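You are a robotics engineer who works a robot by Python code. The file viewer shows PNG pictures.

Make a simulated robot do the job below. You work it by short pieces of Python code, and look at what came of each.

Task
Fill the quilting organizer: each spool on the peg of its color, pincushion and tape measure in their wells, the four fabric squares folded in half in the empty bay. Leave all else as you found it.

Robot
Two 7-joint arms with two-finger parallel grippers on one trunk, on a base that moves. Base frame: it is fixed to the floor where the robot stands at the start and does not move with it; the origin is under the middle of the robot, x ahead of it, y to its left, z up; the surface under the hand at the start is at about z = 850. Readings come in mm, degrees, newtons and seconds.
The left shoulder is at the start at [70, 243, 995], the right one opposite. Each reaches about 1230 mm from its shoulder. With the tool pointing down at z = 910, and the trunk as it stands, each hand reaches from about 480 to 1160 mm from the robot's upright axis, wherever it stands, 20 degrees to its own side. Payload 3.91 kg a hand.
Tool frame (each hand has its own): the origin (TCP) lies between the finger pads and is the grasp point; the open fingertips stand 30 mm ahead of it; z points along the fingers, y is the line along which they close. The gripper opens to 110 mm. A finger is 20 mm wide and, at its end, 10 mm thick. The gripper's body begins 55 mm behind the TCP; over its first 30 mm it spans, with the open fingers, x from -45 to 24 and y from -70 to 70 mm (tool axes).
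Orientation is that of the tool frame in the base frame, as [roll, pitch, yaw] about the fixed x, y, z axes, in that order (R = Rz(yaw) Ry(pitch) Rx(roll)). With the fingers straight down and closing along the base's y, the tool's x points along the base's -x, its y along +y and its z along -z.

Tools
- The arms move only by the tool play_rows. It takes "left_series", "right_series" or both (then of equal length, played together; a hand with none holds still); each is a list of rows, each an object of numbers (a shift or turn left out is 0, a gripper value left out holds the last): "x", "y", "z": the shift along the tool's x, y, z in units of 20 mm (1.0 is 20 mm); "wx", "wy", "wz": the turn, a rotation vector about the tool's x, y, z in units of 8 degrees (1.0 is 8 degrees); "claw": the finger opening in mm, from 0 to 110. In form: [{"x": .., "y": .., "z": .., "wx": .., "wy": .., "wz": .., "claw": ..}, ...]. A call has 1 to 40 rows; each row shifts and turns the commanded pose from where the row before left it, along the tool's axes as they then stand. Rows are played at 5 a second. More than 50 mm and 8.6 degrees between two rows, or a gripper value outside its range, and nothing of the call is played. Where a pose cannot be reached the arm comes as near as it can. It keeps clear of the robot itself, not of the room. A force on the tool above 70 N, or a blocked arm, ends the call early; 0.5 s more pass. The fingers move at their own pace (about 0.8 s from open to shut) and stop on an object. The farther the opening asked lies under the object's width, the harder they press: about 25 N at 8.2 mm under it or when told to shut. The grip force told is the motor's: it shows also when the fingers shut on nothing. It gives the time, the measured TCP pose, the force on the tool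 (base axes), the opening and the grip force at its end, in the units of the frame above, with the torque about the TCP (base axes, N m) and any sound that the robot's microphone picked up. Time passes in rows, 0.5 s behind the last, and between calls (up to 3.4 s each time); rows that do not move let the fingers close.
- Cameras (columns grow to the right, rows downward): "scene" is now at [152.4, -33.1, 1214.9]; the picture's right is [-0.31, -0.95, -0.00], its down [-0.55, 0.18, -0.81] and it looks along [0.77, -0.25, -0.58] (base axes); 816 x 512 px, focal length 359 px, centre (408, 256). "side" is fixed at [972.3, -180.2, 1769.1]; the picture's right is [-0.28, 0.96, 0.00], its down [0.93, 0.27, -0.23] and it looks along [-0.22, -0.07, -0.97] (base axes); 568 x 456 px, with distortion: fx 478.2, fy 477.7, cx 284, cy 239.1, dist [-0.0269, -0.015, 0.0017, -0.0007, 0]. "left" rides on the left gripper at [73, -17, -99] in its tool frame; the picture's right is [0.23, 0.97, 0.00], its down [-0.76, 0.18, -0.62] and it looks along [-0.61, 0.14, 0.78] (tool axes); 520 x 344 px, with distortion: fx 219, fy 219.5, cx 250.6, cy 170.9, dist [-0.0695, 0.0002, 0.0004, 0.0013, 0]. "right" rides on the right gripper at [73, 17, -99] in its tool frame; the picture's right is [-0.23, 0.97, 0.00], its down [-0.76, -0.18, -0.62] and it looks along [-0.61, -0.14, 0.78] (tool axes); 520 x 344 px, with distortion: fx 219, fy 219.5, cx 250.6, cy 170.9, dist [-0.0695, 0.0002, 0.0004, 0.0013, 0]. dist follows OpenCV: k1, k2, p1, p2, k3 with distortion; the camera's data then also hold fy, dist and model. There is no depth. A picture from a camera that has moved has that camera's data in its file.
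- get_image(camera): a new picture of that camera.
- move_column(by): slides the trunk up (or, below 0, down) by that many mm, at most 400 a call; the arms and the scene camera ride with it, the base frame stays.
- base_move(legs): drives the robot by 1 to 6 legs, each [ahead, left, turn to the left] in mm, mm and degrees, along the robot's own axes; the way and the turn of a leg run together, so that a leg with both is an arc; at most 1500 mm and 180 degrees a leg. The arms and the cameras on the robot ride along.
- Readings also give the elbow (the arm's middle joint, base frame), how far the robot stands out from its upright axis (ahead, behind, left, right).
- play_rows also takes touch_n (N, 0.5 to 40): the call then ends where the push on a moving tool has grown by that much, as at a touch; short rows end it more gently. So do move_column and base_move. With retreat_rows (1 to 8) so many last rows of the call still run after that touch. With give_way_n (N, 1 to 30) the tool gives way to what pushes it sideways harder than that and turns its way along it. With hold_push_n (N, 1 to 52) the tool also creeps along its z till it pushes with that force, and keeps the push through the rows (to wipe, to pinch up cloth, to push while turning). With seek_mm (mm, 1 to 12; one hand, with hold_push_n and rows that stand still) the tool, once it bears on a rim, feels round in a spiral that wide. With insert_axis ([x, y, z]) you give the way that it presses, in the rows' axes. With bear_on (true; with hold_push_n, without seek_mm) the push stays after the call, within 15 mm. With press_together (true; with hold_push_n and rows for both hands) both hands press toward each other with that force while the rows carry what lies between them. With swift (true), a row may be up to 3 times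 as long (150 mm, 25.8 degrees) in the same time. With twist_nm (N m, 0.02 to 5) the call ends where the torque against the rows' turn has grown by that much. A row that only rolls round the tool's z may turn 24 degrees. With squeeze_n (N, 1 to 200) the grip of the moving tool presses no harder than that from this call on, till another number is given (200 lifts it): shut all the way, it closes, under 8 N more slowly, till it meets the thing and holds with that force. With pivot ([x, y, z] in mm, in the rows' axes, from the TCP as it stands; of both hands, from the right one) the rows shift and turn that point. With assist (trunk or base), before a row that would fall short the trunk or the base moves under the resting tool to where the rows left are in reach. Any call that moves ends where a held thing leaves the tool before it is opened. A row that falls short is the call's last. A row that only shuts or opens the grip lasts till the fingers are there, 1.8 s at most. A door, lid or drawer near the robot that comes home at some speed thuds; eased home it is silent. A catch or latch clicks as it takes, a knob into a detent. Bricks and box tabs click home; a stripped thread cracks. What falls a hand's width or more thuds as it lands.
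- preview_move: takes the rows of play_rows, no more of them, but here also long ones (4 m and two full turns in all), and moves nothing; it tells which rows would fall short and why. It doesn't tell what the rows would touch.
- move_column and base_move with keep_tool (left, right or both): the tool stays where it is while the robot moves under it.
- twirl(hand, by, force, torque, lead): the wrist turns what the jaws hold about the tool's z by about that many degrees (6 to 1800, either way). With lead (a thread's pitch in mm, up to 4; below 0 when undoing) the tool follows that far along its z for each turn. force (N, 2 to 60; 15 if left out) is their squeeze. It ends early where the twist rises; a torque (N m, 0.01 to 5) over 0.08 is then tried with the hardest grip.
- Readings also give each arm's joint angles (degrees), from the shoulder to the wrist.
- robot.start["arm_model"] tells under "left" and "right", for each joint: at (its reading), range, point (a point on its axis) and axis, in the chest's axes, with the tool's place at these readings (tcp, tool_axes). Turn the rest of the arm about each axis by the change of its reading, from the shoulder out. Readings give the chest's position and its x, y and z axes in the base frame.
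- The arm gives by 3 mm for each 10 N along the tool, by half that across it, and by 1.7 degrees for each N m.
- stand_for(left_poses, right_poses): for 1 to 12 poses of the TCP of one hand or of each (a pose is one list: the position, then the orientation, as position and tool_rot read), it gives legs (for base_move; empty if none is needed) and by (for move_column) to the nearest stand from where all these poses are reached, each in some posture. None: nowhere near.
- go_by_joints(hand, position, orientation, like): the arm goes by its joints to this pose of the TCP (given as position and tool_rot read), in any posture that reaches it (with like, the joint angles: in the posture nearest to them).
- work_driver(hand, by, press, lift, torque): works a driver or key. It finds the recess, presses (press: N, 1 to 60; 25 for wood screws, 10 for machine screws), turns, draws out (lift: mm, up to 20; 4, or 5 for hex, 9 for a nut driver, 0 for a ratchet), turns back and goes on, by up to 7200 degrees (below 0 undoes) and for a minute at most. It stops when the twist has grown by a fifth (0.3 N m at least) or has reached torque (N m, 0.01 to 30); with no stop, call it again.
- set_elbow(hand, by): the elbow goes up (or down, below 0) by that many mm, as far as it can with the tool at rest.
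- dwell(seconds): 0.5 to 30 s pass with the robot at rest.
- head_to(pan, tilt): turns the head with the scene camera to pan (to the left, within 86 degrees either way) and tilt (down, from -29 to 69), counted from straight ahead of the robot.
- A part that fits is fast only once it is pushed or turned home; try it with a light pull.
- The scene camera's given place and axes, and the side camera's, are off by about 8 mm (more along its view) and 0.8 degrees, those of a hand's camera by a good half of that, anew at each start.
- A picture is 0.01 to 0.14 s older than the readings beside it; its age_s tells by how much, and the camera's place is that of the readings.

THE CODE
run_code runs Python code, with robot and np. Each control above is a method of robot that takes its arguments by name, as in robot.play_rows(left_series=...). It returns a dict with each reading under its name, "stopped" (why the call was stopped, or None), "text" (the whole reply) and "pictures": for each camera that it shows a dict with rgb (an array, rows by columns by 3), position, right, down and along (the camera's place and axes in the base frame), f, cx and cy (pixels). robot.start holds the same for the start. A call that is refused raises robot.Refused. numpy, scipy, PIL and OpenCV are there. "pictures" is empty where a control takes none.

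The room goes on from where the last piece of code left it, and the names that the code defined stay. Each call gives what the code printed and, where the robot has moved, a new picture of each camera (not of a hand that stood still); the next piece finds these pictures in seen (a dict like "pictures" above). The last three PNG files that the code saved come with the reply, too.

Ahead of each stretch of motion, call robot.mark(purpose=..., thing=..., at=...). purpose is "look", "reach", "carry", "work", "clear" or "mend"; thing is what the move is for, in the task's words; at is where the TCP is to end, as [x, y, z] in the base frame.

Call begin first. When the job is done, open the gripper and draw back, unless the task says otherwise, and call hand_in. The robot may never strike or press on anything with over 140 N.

Request:
begin()

```text
The code runs in /workdir/runs/start0.
time: 0.0
left_position: [826.4, 26.6, 1024.9]
left_tool_rot: [179.9, -0.1, -180.0]
left_wrist_force: [0.0, 0.0, 0.0]
left_wrist_torque: [0.0, 0.0, 0.0]
left_width: 110.0
left_gripper_force: 0.1
left_joint angles: [107.7, 26.0, -91.1, 86.6, 105.2, -97.2, 61.4]
left_elbow: [549.0, 446.0, 1147.0]
right_position: [571.5, -462.5, 1099.6]
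right_tool_rot: [180.0, 0.0, -180.0]
right_wrist_force: [0.0, 0.0, 0.0]
right_wrist_torque: [0.0, 0.0, 0.0]
right_width: 110.0
right_gripper_force: 0.1
right_joint angles: [155.3, 71.8, -129.5, 116.0, -64.2, 103.3, -139.4]
right_elbow: [174.0, -747.0, 1164.0]
trunk travel left (down, up): [-440.0, 500.0]
robot x, y, heading: [1.4, 0.5, 0.3]
stands out: [880.0, 270.0, 520.0, 840.0]
chest position: [8.6, -2.9, 994.7]
chest axes: [[1.0, 0.0001, -0.0086], [-0.0001, 1.0, 0.003], [0.0086, -0.003, 1.0]]
head pan, tilt: [-17.8, 35.1]
at 0 s; pictures: scene, right, left, side
```

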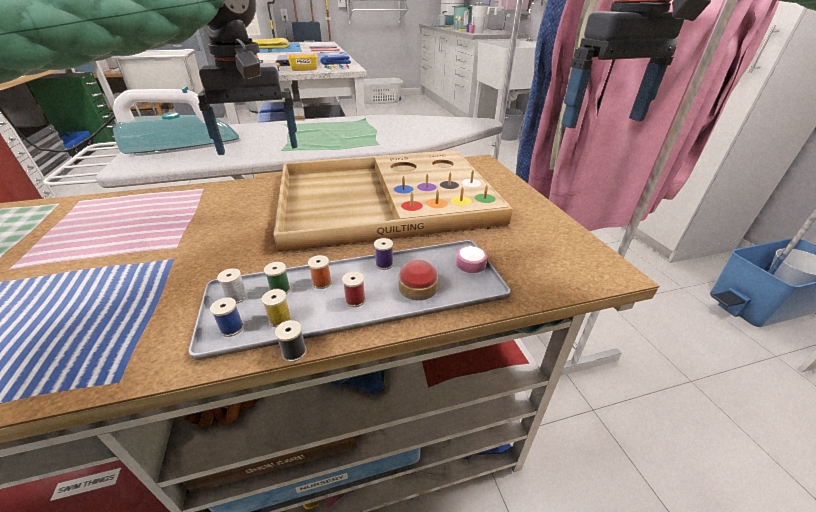

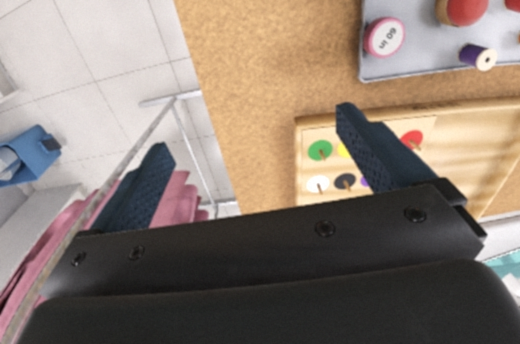

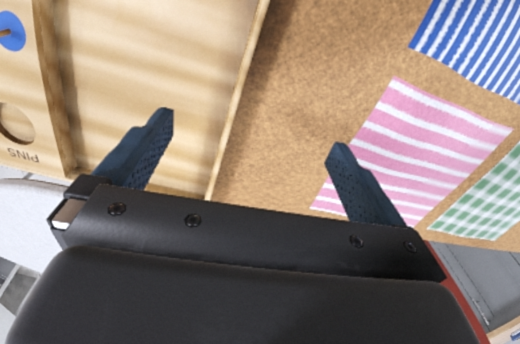

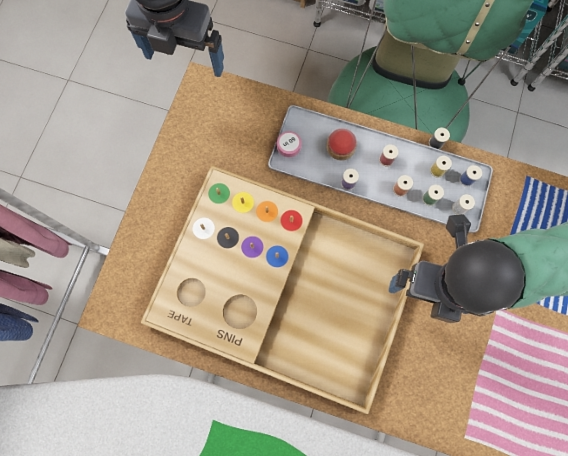

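```python
import os, pprint
print(os.getcwd())
s=robot.start
print(s.keys())
for k,v in s.items():
    if k not in('pictures','text'): print(k, v)
for c,p in s['pictures'].items():
    print(c,{k:v for k,v in p.items() if k!='rgb'})
from PIL import Image
def save(img,name,scale=1,box=None):
    im=Image.fromarray(np.asarray(img).astype(np.uint8))
    if box: im=im.crop(box)
    if scale!=1: im=im.resize((int(im.width*scale),int(im.height*scale)),Image.BICUBIC)
    im.save(name)
save(s['pictures']['side']['rgb'],'a.png',2.5)
save(s['pictures']['scene']['rgb'],'b.png',4,(170,130,540,380))
print([m for m in dir(robot) if not m.startswith('_')])
```

```text
/workdir/runs/start0
dict_keys(['stopped', 'text', 'time', 'left_position', 'left_tool_rot', 'left_wrist_force', 'left_wrist_torque', 'left_width', 'left_gripper_force', 'left_joint angles', 'left_elbow', 'right_position', 'right_tool_rot', 'right_wrist_force', 'right_wrist_torque', 'right_width', 'right_gripper_force', 'right_joint angles', 'right_elbow', 'trunk travel left (down, up)', 'robot x, y, heading', 'stands out', 'chest position', 'chest axes', 'head pan, tilt', 'pictures', 'arm_model'])
stopped None
time 0.0
left_position [826.4, 26.6, 1024.9]
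left_tool_rot [179.9, -0.1, -180.0]
left_wrist_force [0.0, 0.0, 0.0]
left_wrist_torque [0.0, 0.0, 0.0]
left_width 110.0
left_gripper_force 0.1
left_joint angles [107.7, 26.0, -91.1, 86.6, 105.2, -97.2, 61.4]
left_elbow [549.0, 446.0, 1147.0]
right_position [571.5, -462.5, 1099.6]
right_tool_rot [180.0, 0.0, -180.0]
right_wrist_force [0.0, 0.0, 0.0]
right_wrist_torque [0.0, 0.0, 0.0]
right_width 110.0
right_gripper_force 0.1
right_joint angles [155.3, 71.8, -129.5, 116.0, -64.2, 103.3, -139.4]
right_elbow [174.0, -747.0, 1164.0]
trunk travel left (down, up) [-440.0, 500.0]
robot x, y, heading [1.4, 0.5, 0.3]
stands out [880.0, 270.0, 520.0, 840.0]
chest position [8.6, -2.9, 994.7]
chest axes [[1.0, 0.0001, -0.0086], [-0.0001, 1.0, 0.003], [0.0086, -0.003, 1.0]]
head pan, tilt [-17.8, 35.1]
arm_model {'left': {'at': [107.7, 26.01, -91.11, 86.57, 105.22, -97.25, 61.4], 'range': [[-66.0, 170.0], [-23.0, 147.0], [-147.0, 147.0], [2.0, 144.0], [-164.0, 164.0], [-115.0, 115.0], [-172.0, 172.0]], 'point': [[61.4, 158.8, 0.8], [61.4, 245.4, 0.5], [200.0, 316.7, 45.9], [538.9, 449.7, 156.1], [645.1, 328.9, 188.1], [805.6, 33.4, 234.8], [806.5, 33.2, 179.8]], 'axis': [[0.0, -1.0, 0.003], [-0.3122, 0.0028, 0.95], [-0.8539, -0.4393, -0.2793], [0.304, 0.0147, -0.9526], [-0.4728, 0.8704, -0.1375], [-0.8779, -0.4788, -0.0119], [-0.016, 0.0043, 0.9999]], 'slides': [False, False, False, False, False, False, False], 'tcp': [808.6, 32.6, 44.8], 'tool_axes': [[-0.9999, -0.0001, -0.016], [0.0, 1.0, -0.0043], [0.016, -0.0043, -0.9999]]}, 'right': {'at': [155.26, 71.79, -129.52, 116.04, -64.17, 103.3, -139.41], 'range': [[-66.0, 170.0], [-23.0, 147.0], [-147.0, 147.0], [2.0, 144.0], [-164.0, 164.0], [-115.0, 115.0], [-172.0, 172.0]], 'point': [[61.4, -152.9, 1.7], [61.4, -239.6, 2.0], [82.2, -393.5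, 48.7], [163.5, -743.8, 172.6], [299.6, -670.2, 227.0], [549.2, -454.9, 307.9], [550.2, -455.2, 253.0]], 'axis': [[0.0, -1.0, 0.003], [0.9118, -0.0012, -0.4107], [0.1283, -0.9491, 0.2877], [-0.4551, 0.2014, 0.8674], [0.7354, 0.6343, 0.2386], [-0.6502, 0.7596, -0.0152], [0.0166, -0.0059, -0.9998]], 'slides': [False, False, False, False, False, False, False], 'tcp': [552.4, -456.0, 118.0], 'tool_axes': [[-0.9999, 0.0003, -0.0166], [0.0004, 1.0, -0.0059], [0.0166, -0.0059, -0.9998]]}}
scene {'position': array([ 152.4,  -33.1, 1214.9]), 'right': array([-3.054e-01, -9.522e-01, -2.000e-04]), 'down': array([-0.554 ,  0.1778, -0.8133]), 'along': array([ 0.7745, -0.2483, -0.5818]), 'f': 358.9, 'cx': 408.0, 'cy': 256.0, 'age_s': 0.046}
right {'position': array([ 498. , -445.8, 1198.4]), 'right': array([2.276e-01, 9.737e-01, 3.000e-04]), 'down': array([ 0.7625, -0.1785,  0.6219]), 'along': array([ 0.6056, -0.1414, -0.7832]), 'f': 219.0, 'cx': 250.6, 'cy': 170.9, 'fy': 219.5, 'dist': array([-0.0695,  0.0002,  0.0004,  0.0013,  0.    ]), 'model': 'radial', 'age_s': 0.017}
left {'position': array([ 754.1,    9. , 1122.8]), 'right': array([-0.2273,  0.9738,  0.0028]), 'down': array([0.763 , 0.1763, 0.622 ]), 'along': array([ 0.6052,  0.1435, -0.783 ]), 'f': 219.0, 'cx': 250.6, 'cy': 170.9, 'fy': 219.5, 'dist': array([-0.0695,  0.0002,  0.0004,  0.0013,  0.    ]), 'model': 'radial', 'age_s': 0.047}
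side {'position': array([ 972.3, -180.2, 1769.1]), 'right': array([-0.2805,  0.9599,  0.    ]), 'down': array([ 0.9336,  0.2728, -0.2321]), 'along': array([-0.2228, -0.0651, -0.9727]), 'f': 478.2, 'cx': 284.0, 'cy': 239.1, 'fy': 477.7, 'dist': array([-0.0269, -0.015 ,  0.0017, -0.0007,  0.    ]), 'model': 'radial', 'age_s': 0.07}
['Refused', 'start']
at 0 s; pictures: a.png, b.png
```

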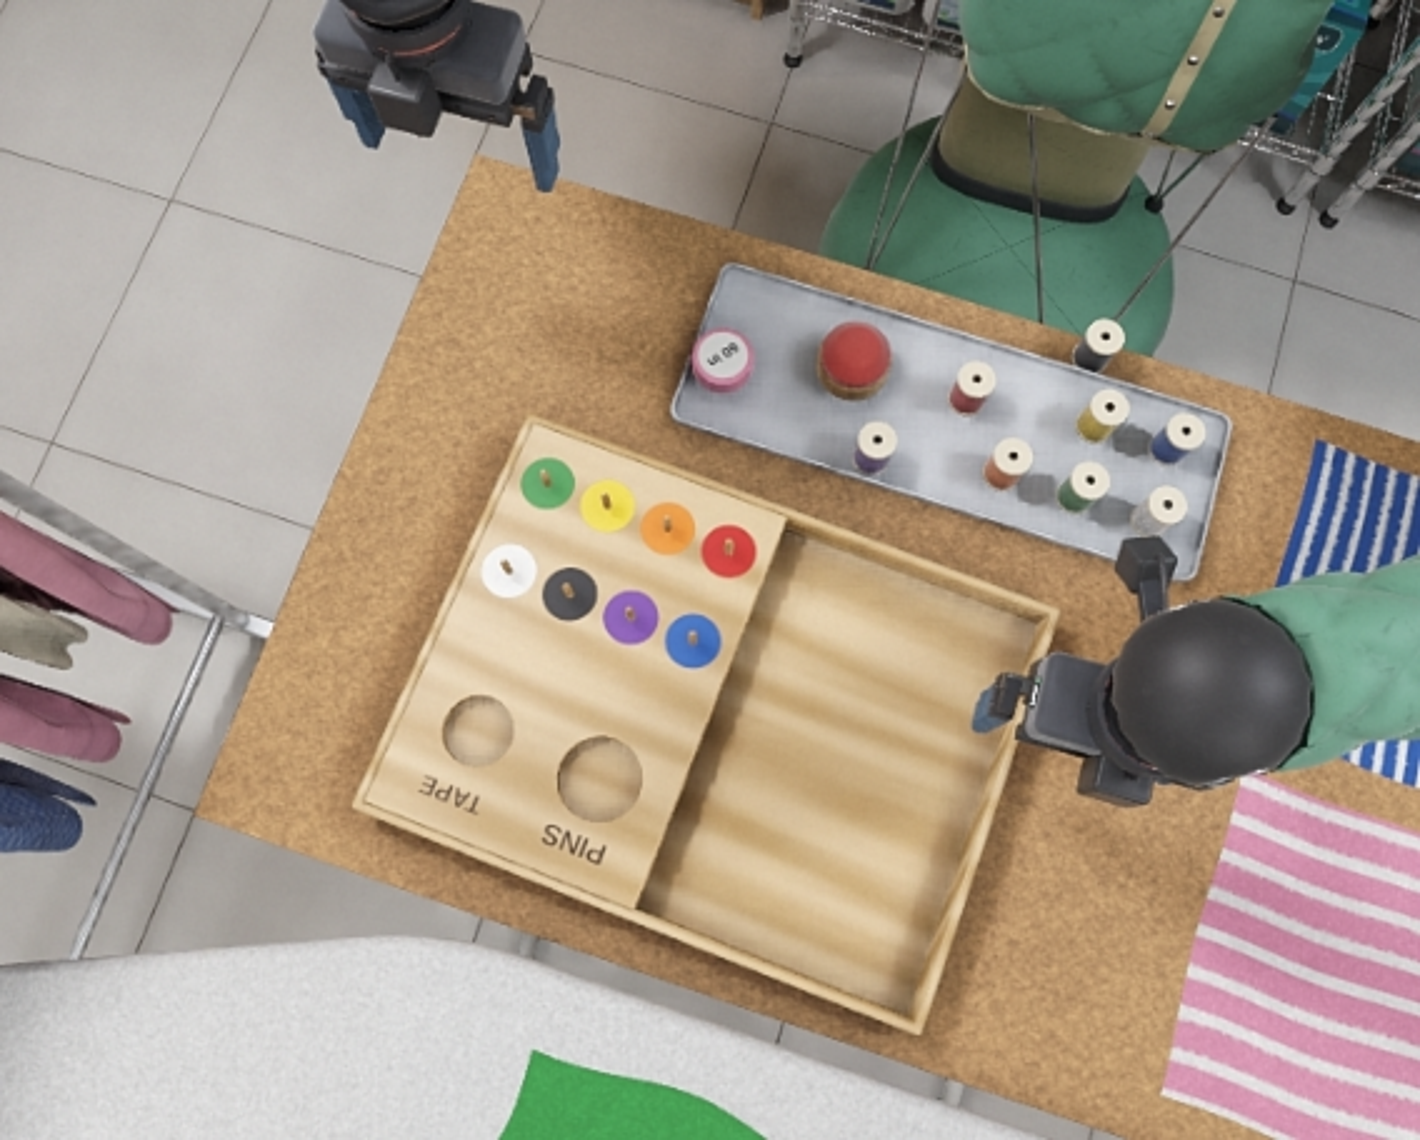

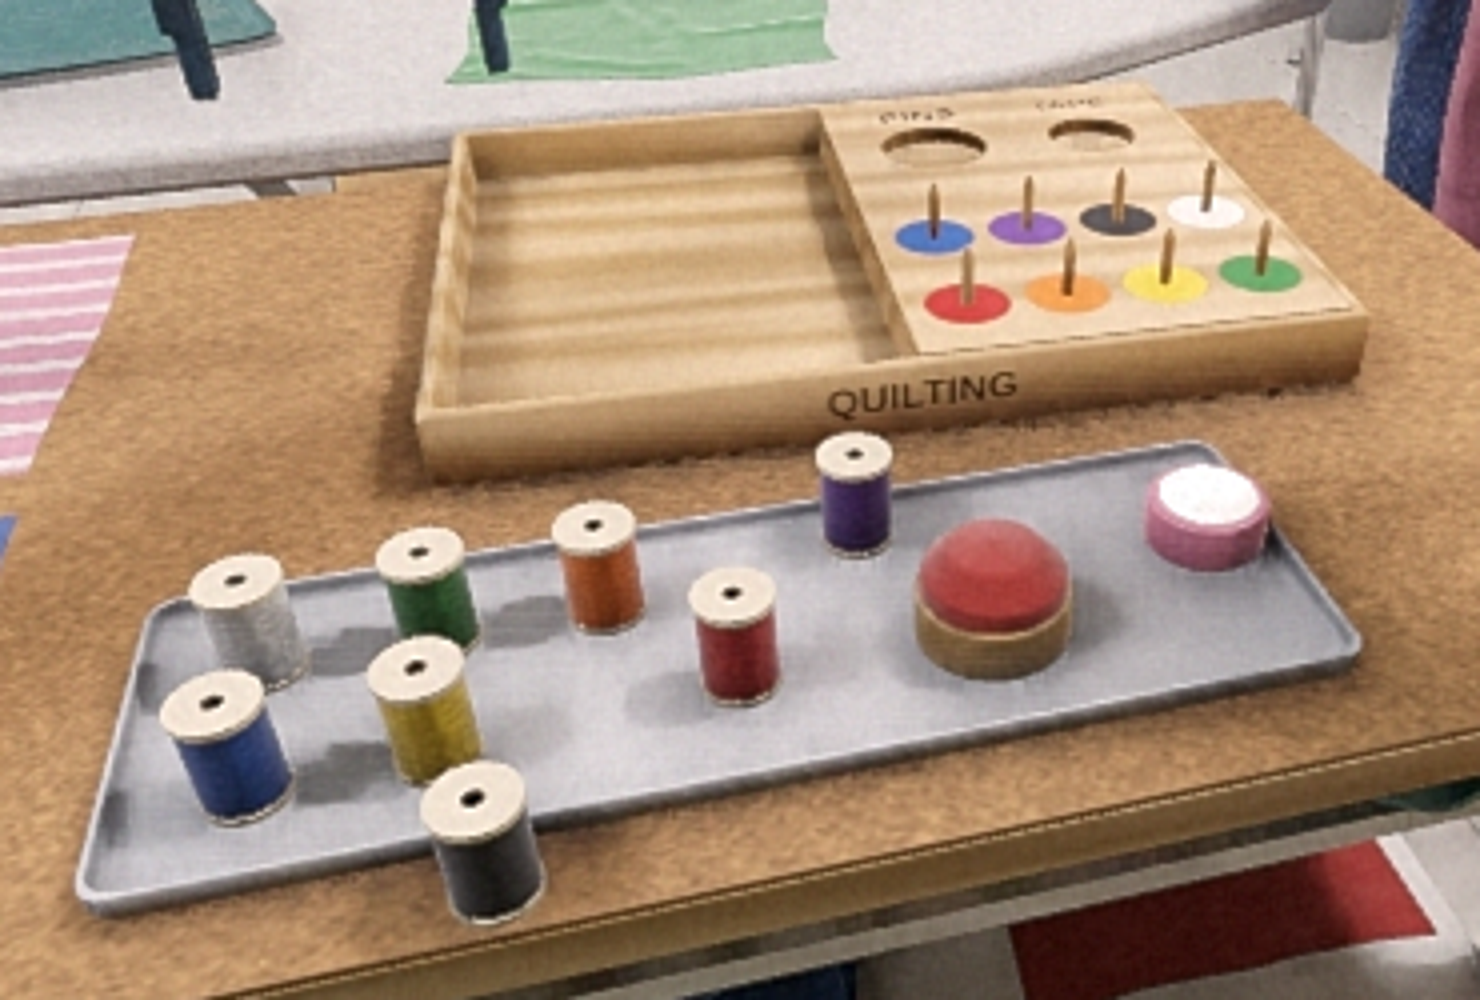

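```python
import cv2
from scipy.spatial.transform import Rotation as Rot
from scipy.optimize import least_squares
np.set_printoptions(precision=1,suppress=True,linewidth=150)
def Kd(p):
    K=np.array([[p['f'],0,p['cx']],[0,p.get('fy',p['f']),p['cy']],[0,0,1.]])
    d=np.array(p.get('dist',np.zeros(5)),float)
    return K,d
def camR(p):
    R=np.array([p['right'],p['down'],p['along']],float).T
    u,_,vt=np.linalg.svd(R); return u@vt
def ray(p,u,v):
    K,d=Kd(p)
    n=cv2.undistortPointsIter(np.array([[[u,v]]],float),K,d,None,None,(3,50,1e-9))[0,0]
    r=camR(p)@np.array([n[0],n[1],1.]); return r/np.linalg.norm(r)
def onz(p,u,v,z):
    r=ray(p,u,v); o=np.array(p['position'],float)
    return o+r*(z-o[2])/r[2]
def proj(p,X):
    K,d=Kd(p); X=np.atleast_2d(np.array(X,float))
    c=(X-np.array(p['position']))@camR(p)
    return cv2.projectPoints(c,np.zeros(3),np.zeros(3),K,d)[0][:,0].squeeze()
def tri(obs):
    A=np.zeros((3,3));b=np.zeros(3)
    for p,u,v in obs:
        r=ray(p,u,v);M=np.eye(3)-np.outer(r,r);A+=M;b+=M@np.array(p['position'])
    X=np.linalg.solve(A,b)
    res=[np.linalg.norm(np.cross(X-np.array(p['position']),ray(p,u,v))) for p,u,v in obs]
    return X,np.array(res)
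P0=dict(robot.start['pictures'])
robot.mark(purpose='look',thing='fabric squares',at=[826.4,26.6,1024.9])
r=robot.head_to(pan=28,tilt=36)
print(r['text'])
```

```text
time: 1.5
left_position: [826.5, 26.5, 1025.0]
left_tool_rot: [179.8, -0.1, -180.0]
left_wrist_force: [0.0, -0.1, 0.2]
left_wrist_torque: [0.02, -0.01, 0.0]
left_width: 110.0
left_gripper_force: 0.0
left_joint angles: [107.7, 26.0, -91.1, 86.5, 105.2, -97.3, 61.4]
left_elbow: [549.0, 446.0, 1147.0]
right_position: [571.9, -462.5, 1099.7]
right_tool_rot: [179.9, -0.1, -180.0]
right_wrist_force: [-0.2, 0.0, -0.2]
right_wrist_torque: [0.0, -0.03, 0.01]
right_width: 110.0
right_gripper_force: 0.1
right_joint angles: [155.2, 71.8, -129.5, 116.0, -64.1, 103.3, -139.5]
right_elbow: [174.0, -747.0, 1164.0]
trunk travel left (down, up): [-440.0, 500.0]
robot x, y, heading: [1.4, 0.5, 0.3]
stands out: [880.0, 270.0, 520.0, 840.0]
chest position: [8.6, -2.9, 994.7]
chest axes: [[1.0, 0.0001, -0.0086], [-0.0001, 1.0, 0.0029], [0.0086, -0.0029, 1.0]]
head pan, tilt: [27.9, 36.1]
at 2 s; pictures: scene, side
```

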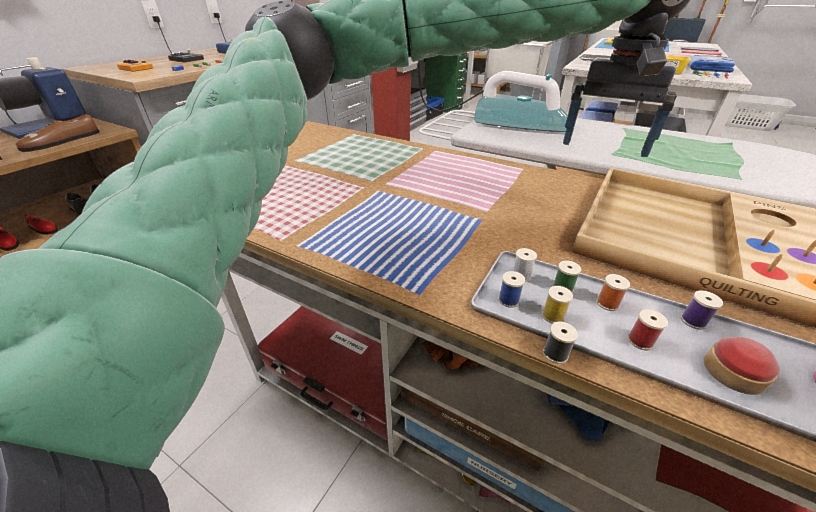

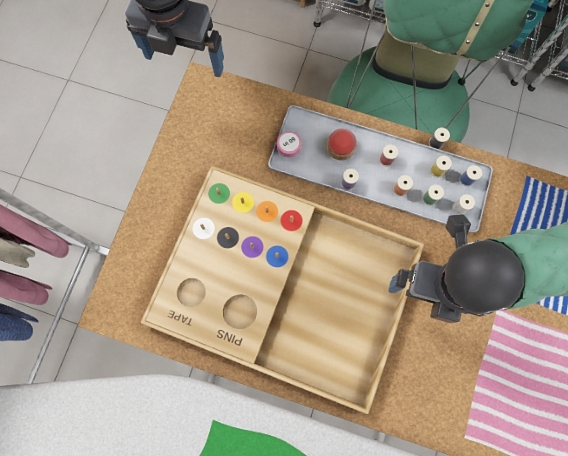

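```python
P1=dict(seen)
print({k:v for k,v in P1['scene'].items() if k!='rgb'})
def avg(cam,n=8):
    ps=[robot.get_image(camera=cam) for i in range(n)]
    ps=[p['pictures'][cam] if 'pictures' in p else p for p in ps]
    q=dict(ps[-1]); q['rgb']=np.mean([p['rgb'].astype(float) for p in ps],0).round().astype(np.uint8); return q
S1=avg('scene');D1=avg('side')
def grid(img,name,box,scale,step=10):
    from PIL import ImageDraw
    im=Image.fromarray(np.asarray(img).astype(np.uint8)).crop(box)
    im=im.resize((int(im.width*scale),int(im.height*scale)),Image.BICUBIC)
    d=ImageDraw.Draw(im)
    for x in range((box[0]//step+1)*step,box[2],step):
        X=(x-box[0]+.5)*scale; d.line([(X,0),(X,8)],fill=(255,0,0)); d.text((X+2,8),str(x),fill=(255,0,0))
    for y in range((box[1]//step+1)*step,box[3],step):
        Y=(y-box[1]+.5)*scale; d.line([(0,Y),(8,Y)],fill=(255,0,0)); d.text((10,Y-5),str(y),fill=(255,0,0))
    im.save(name)
grid(S1['rgb'],'a.png',(230,110,550,320),4,20)
grid(D1['rgb'],'b.png',(130,150,350,380),5,20)
grid(D1['rgb'],'c.png',(260,90,510,250),6,20)
```

```text
{'position': array([ 145.2,   41.4, 1213.5]), 'right': array([ 0.5, -0.9, -0. ]), 'down': array([-0.5, -0.3, -0.8]), 'along': array([ 0.7,  0.4, -0.6]), 'f': 358.9, 'cx': 408.0, 'cy': 256.0, 'age_s': 0.049}
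at 2 s; pictures: a.png, b.png, c.png
```

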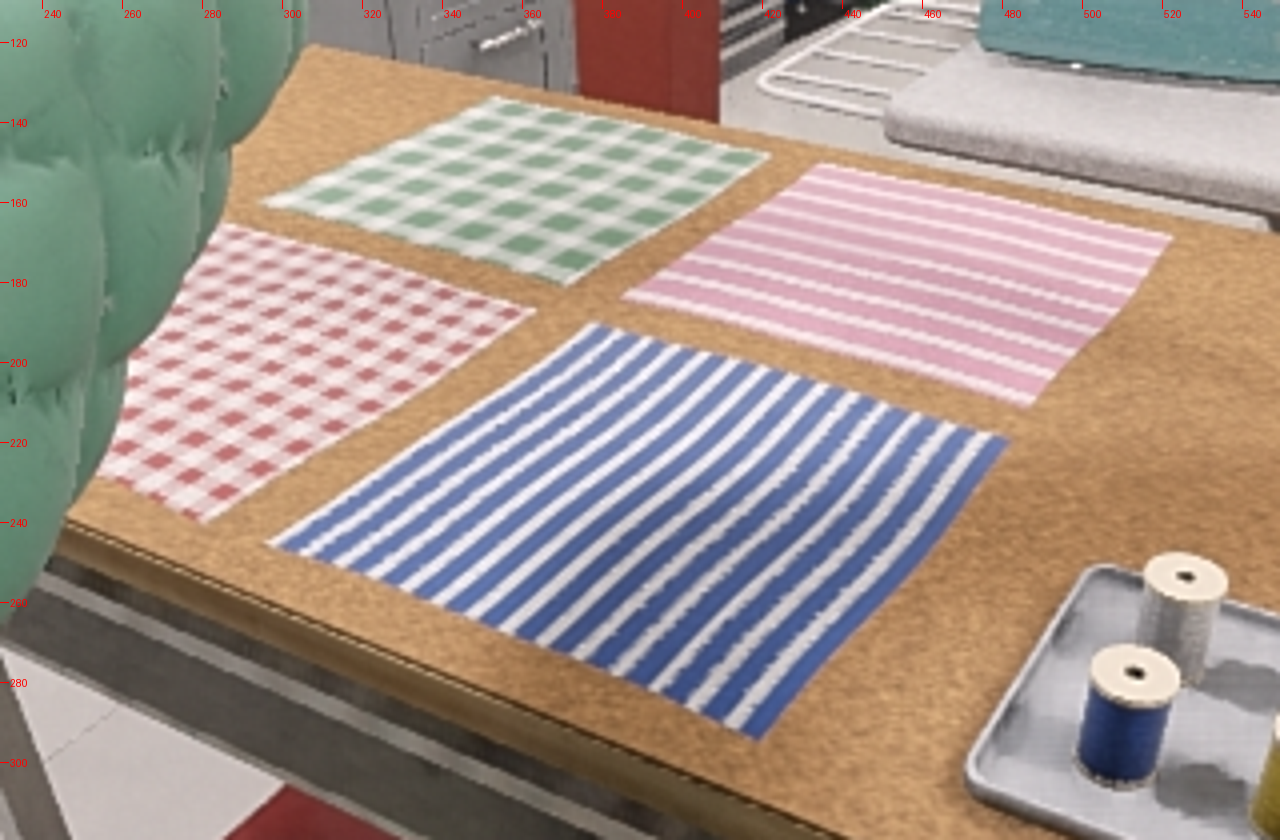

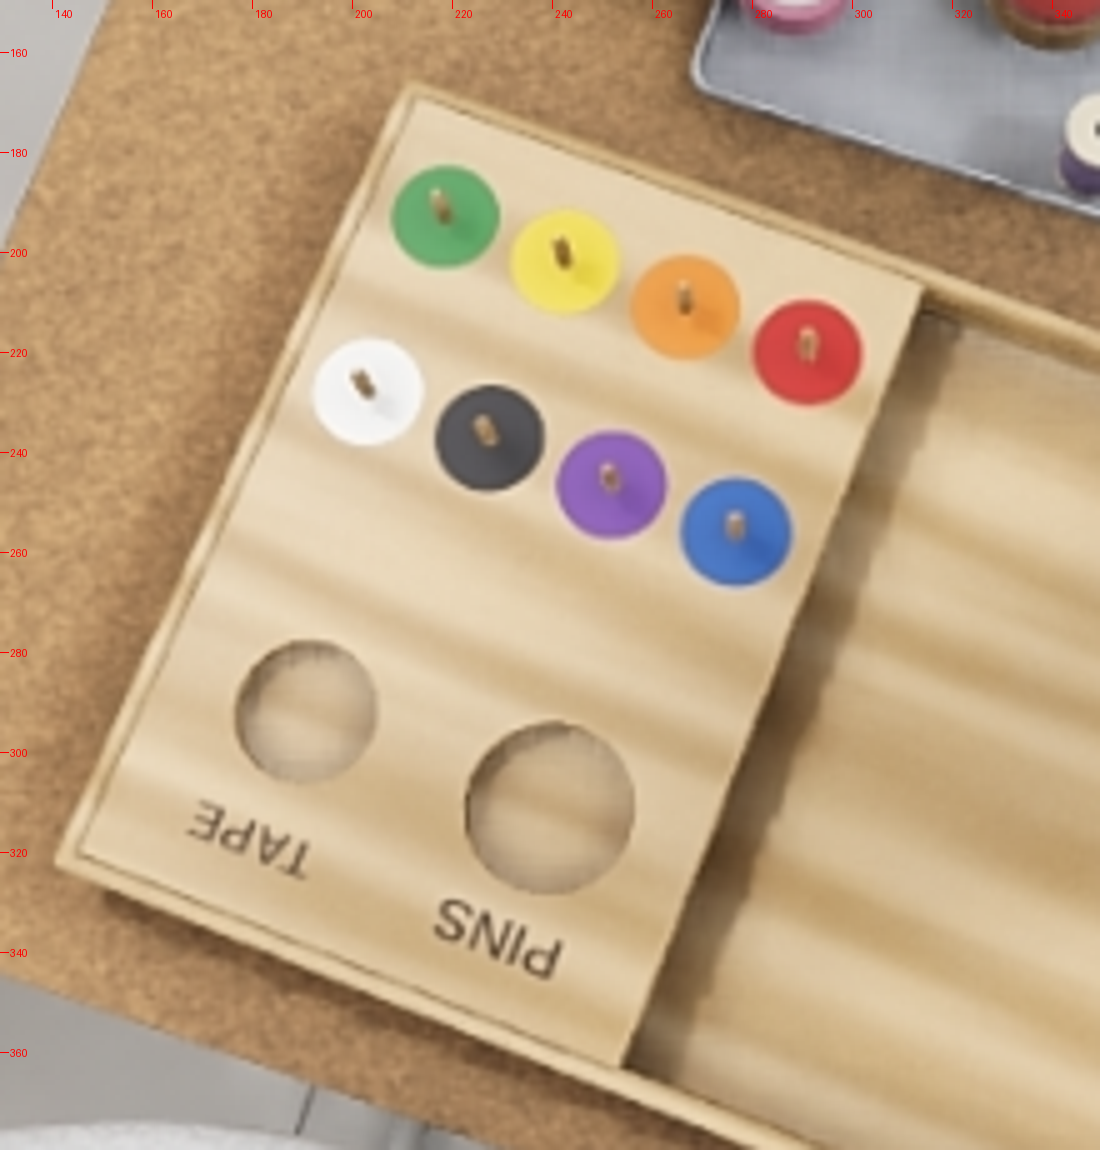

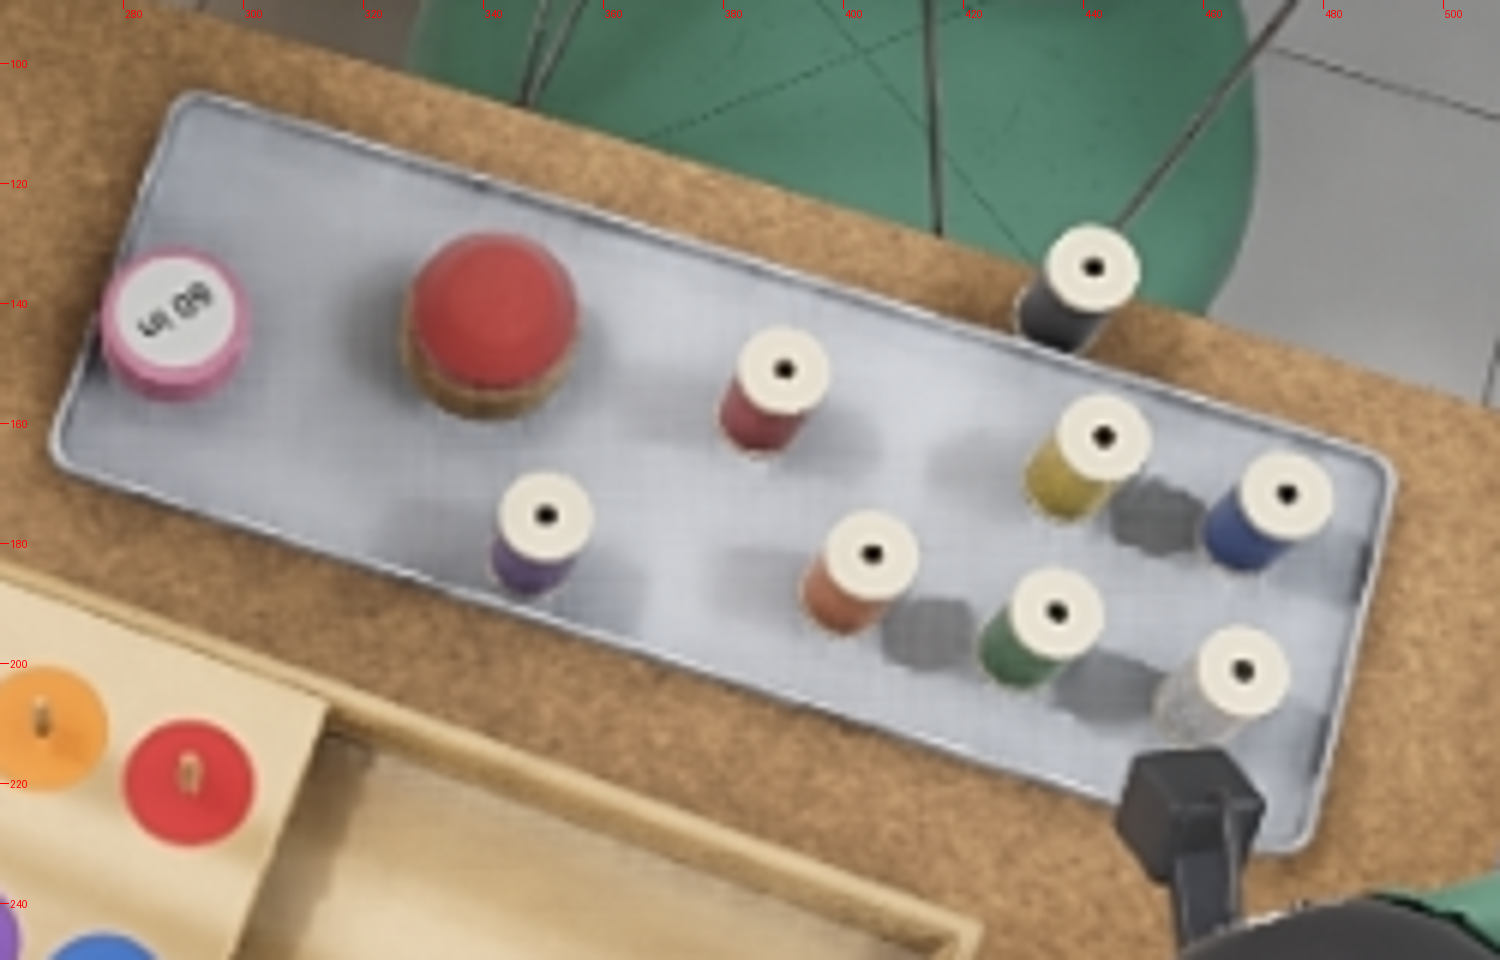

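```python
def darkc(p,u,v,r=3):
    g=p['rgb'].astype(float).mean(2); 
    for it in range(3):
        ui,vi=int(round(u)),int(round(v))
        w=g[vi-r:vi+r+1,ui-r:ui+r+1]
        hi=np.percentile(w,80); w=np.clip(hi-w-0.25*(hi-w.min()),0,None)
        yy,xx=np.mgrid[vi-r:vi+r+1,ui-r:ui+r+1]
        m=(xx-u)**2+(yy-v)**2<=(r+.5)**2; w=w*m
        u,v=(w*xx).sum()/w.sum(),(w*yy).sum()/w.sum()
    return u,v
S0=P0['scene']
def zb(x,y,box,sc): return box[0]+x/sc-.5, box[1]+y/sc-.5
side_sp=dict(red=(784,370),purple=(546,515),orange=(872,553),green=(1057,611),white=(1243,670),yellow=(1104,436),blue=(1287,494),black=(1094,267))
sc0_sp=dict(red=(731,593),purple=(853,454),orange=(593,525),green=(419,552),white=(235,580),yellow=(415,667),blue=(211,703),black=(472,797))
obs={}
for k in side_sp:
    a=darkc(D1,*zb(*side_sp[k],(260,90),6)); b=darkc(S0,*zb(*sc0_sp[k],(170,130),4))
    X,res=tri([(D1,*a),(S0,*b)])
    c=proj(S1,X); c2=darkc(S1,*c,r=4); c2=darkc(S1,*c2)
    obs[k]=(a,b,c2)
    print(k,X,res,np.array(a),np.array(b),c,np.array(c2))
side_pg=dict(green=(445,216),yellow=(564,260),orange=(685,306),red=(807,352),white=(368,391),black=(489,438),purple=(611,484),blue=(736,531))
sc0_pg=dict(green=(1260,273),yellow=(1165,283),orange=(1068,293),red=(967,303),white=(1206,211),black=(1117,219),purple=(1027,228),blue=(934,236))
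for k in side_pg:
    X,res=tri([(D1,*zb(*side_pg[k],(130,150),5)),(S0,*zb(*sc0_pg[k],(170,130),4))]);print(k,X,res)
for n,pts in dict(blue=[(268,543),(596,323),(1010,439),(758,740)],pink=[(622,297),(818,164),(1173,237),(1029,406)],green=[(260,204),(496,97),(771,155),(566,286)],red=[(205,522),(537,311),(228,223)]).items():
    print(n,[onz(S1,*zb(*q,(230,110),4),850).round() for q in pts])
grid(P0['right']['rgb'],'a.png',(260,0,520,230),5,20)
grid(P0['left']['rgb'],'b.png',(0,0,520,344),2.8,20)
```

```text
red [544.8 -83.1 899.9] [5. 5.] [390.3 151.1] [352.5 277.8] [662.4 320.4] [671.5 311.9]
purple [ 616.4 -145.5  900.1] [4.9 4.9] [350.6 175.4] [383.2 243.1] [718.1 299.9] [723.6 298. ]
orange [598.9 -41.4 900.4] [4.8 4.8] [405.  181.9] [317.8 260.8] [624.9 282.7] [631.  273.8]
green [600.9  20.1 900.5] [4.8 4.8] [435.8 191.6] [274.2 267.6] [575.9 268.5] [569.4 266.6]
white [602.8  81.4 900.9] [4.7 4.7] [466.8 201.3] [228.4 274.6] [531.7 255.6] [526.1 253.7]
code4:10: RuntimeWarning: invalid value encountered in scalar divide
  u,v=(w*xx).sum()/w.sum(),(w*yy).sum()/w.sum()
Traceback (most recent call last):
  File "code4", line 20, in <module>
    c=proj(S1,X); c2=darkc(S1,*c,r=4); c2=darkc(S1,*c2)
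                     ~~~~~^^^^^^^^^^^
  File "code4", line 5, in darkc
    ui,vi=int(round(u)),int(round(v))
              ~~~~~^^^
ValueError: cannot convert float NaN to integer
at 2 s; pictures: none, as the robot has not moved
```

```python
sc1_sp=dict(red=(654,316),purple=(707,297),orange=(616,279),green=(569,266),white=(526,254),yellow=(559,292),blue=(512,277),black=(562,328))
obs={}
for k in side_sp:
    a=darkc(D1,*zb(*side_sp[k],(260,90),6)); b=darkc(S0,*zb(*sc0_sp[k],(170,130),4)); c=darkc(S1,*sc1_sp[k])
    X,res=tri([(D1,*a),(S0,*b)])
    obs[k]=(a,b,c); print(k,X,res,np.array(c))
side_pg=dict(green=(445,216),yellow=(564,260),orange=(685,306),red=(807,352),white=(368,391),black=(489,438),purple=(611,484),blue=(736,531))
sc0_pg=dict(green=(1260,273),yellow=(1165,283),orange=(1068,293),red=(967,303),white=(1206,211),black=(1117,219),purple=(1027,228),blue=(934,236))
for k in side_pg:
    X,res=tri([(D1,*zb(*side_pg[k],(130,150),5)),(S0,*zb(*sc0_pg[k],(170,130),4))]);print(k,X,res)
for n,pts in dict(blue=[(268,543),(596,323),(1010,439),(758,740)],pink=[(622,297),(818,164),(1173,237),(1029,406)],green=[(260,204),(496,97),(771,155),(566,286)],red=[(205,522),(537,311),(228,223)]).items():
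    print(n,[onz(S1,*zb(*q,(230,110),4),850).round() for q in pts])
R1=avg('right');L1=avg('left')
grid(R1['rgb'],'a.png',(260,0,520,230),5,20)
grid(L1['rgb'],'b.png',(0,0,520,344),2.8,20)
grid(S1['rgb'],'c.png',(460,150,816,400),4,20)
```

```text
red [544.8 -83.1 899.9] [5. 5.] [653.1 317.7]
purple [ 616.4 -145.5  900.1] [4.9 4.9] [708.2 298.2]
orange [598.9 -41.4 900.4] [4.8 4.8] [617.3 280.9]
green [600.9  20.1 900.5] [4.8 4.8] [569.4 266.6]
white [602.8  81.4 900.9] [4.7 4.7] [526.1 253.7]
yellow [537.2  22.3 900.4] [4.7 4.7] [560.1 293.1]
blue [539.2  83.6 900.6] [4.6 4.6] [513.4 277.8]
black [476.9   7.8 896.3] [4.7 4.7] [563.7 330.7]
green [ 721.5 -380.6  895.2] [5.2 5.2]
yellow [ 725.5 -331.   895.3] [5.3 5.3]
orange [ 729.7 -281.4  895.2] [5.1 5.1]
red [ 734.  -231.5  895.5] [5.2 5.2]
white [ 795.8 -386.8  895.8] [4.9 4.9]
black [ 800.3 -337.1  896. ] [5.1 5.1]
purple [ 804.1 -287.7  895.9] [5.2 5.2]
blue [ 808.1 -237.8  896.4] [5.1 5.1]
blue [array([516., 466., 850.]), array([771., 452., 850.]), array([755., 202., 850.]), array([501., 215., 850.])]
pink [array([807., 456., 850.]), array([1057.,  445.,  850.]), array([1041.,  191.,  850.]), array([791., 204., 850.])]
green [array([820., 747., 850.]), array([1077.,  734.,  850.]), array([1059.,  482.,  850.]), array([805., 494., 850.])]
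red [array([516., 503., 850.]), array([768., 490., 850.]), array([786., 743., 850.])]
at 2 s; pictures: a.png, b.png, c.png
```

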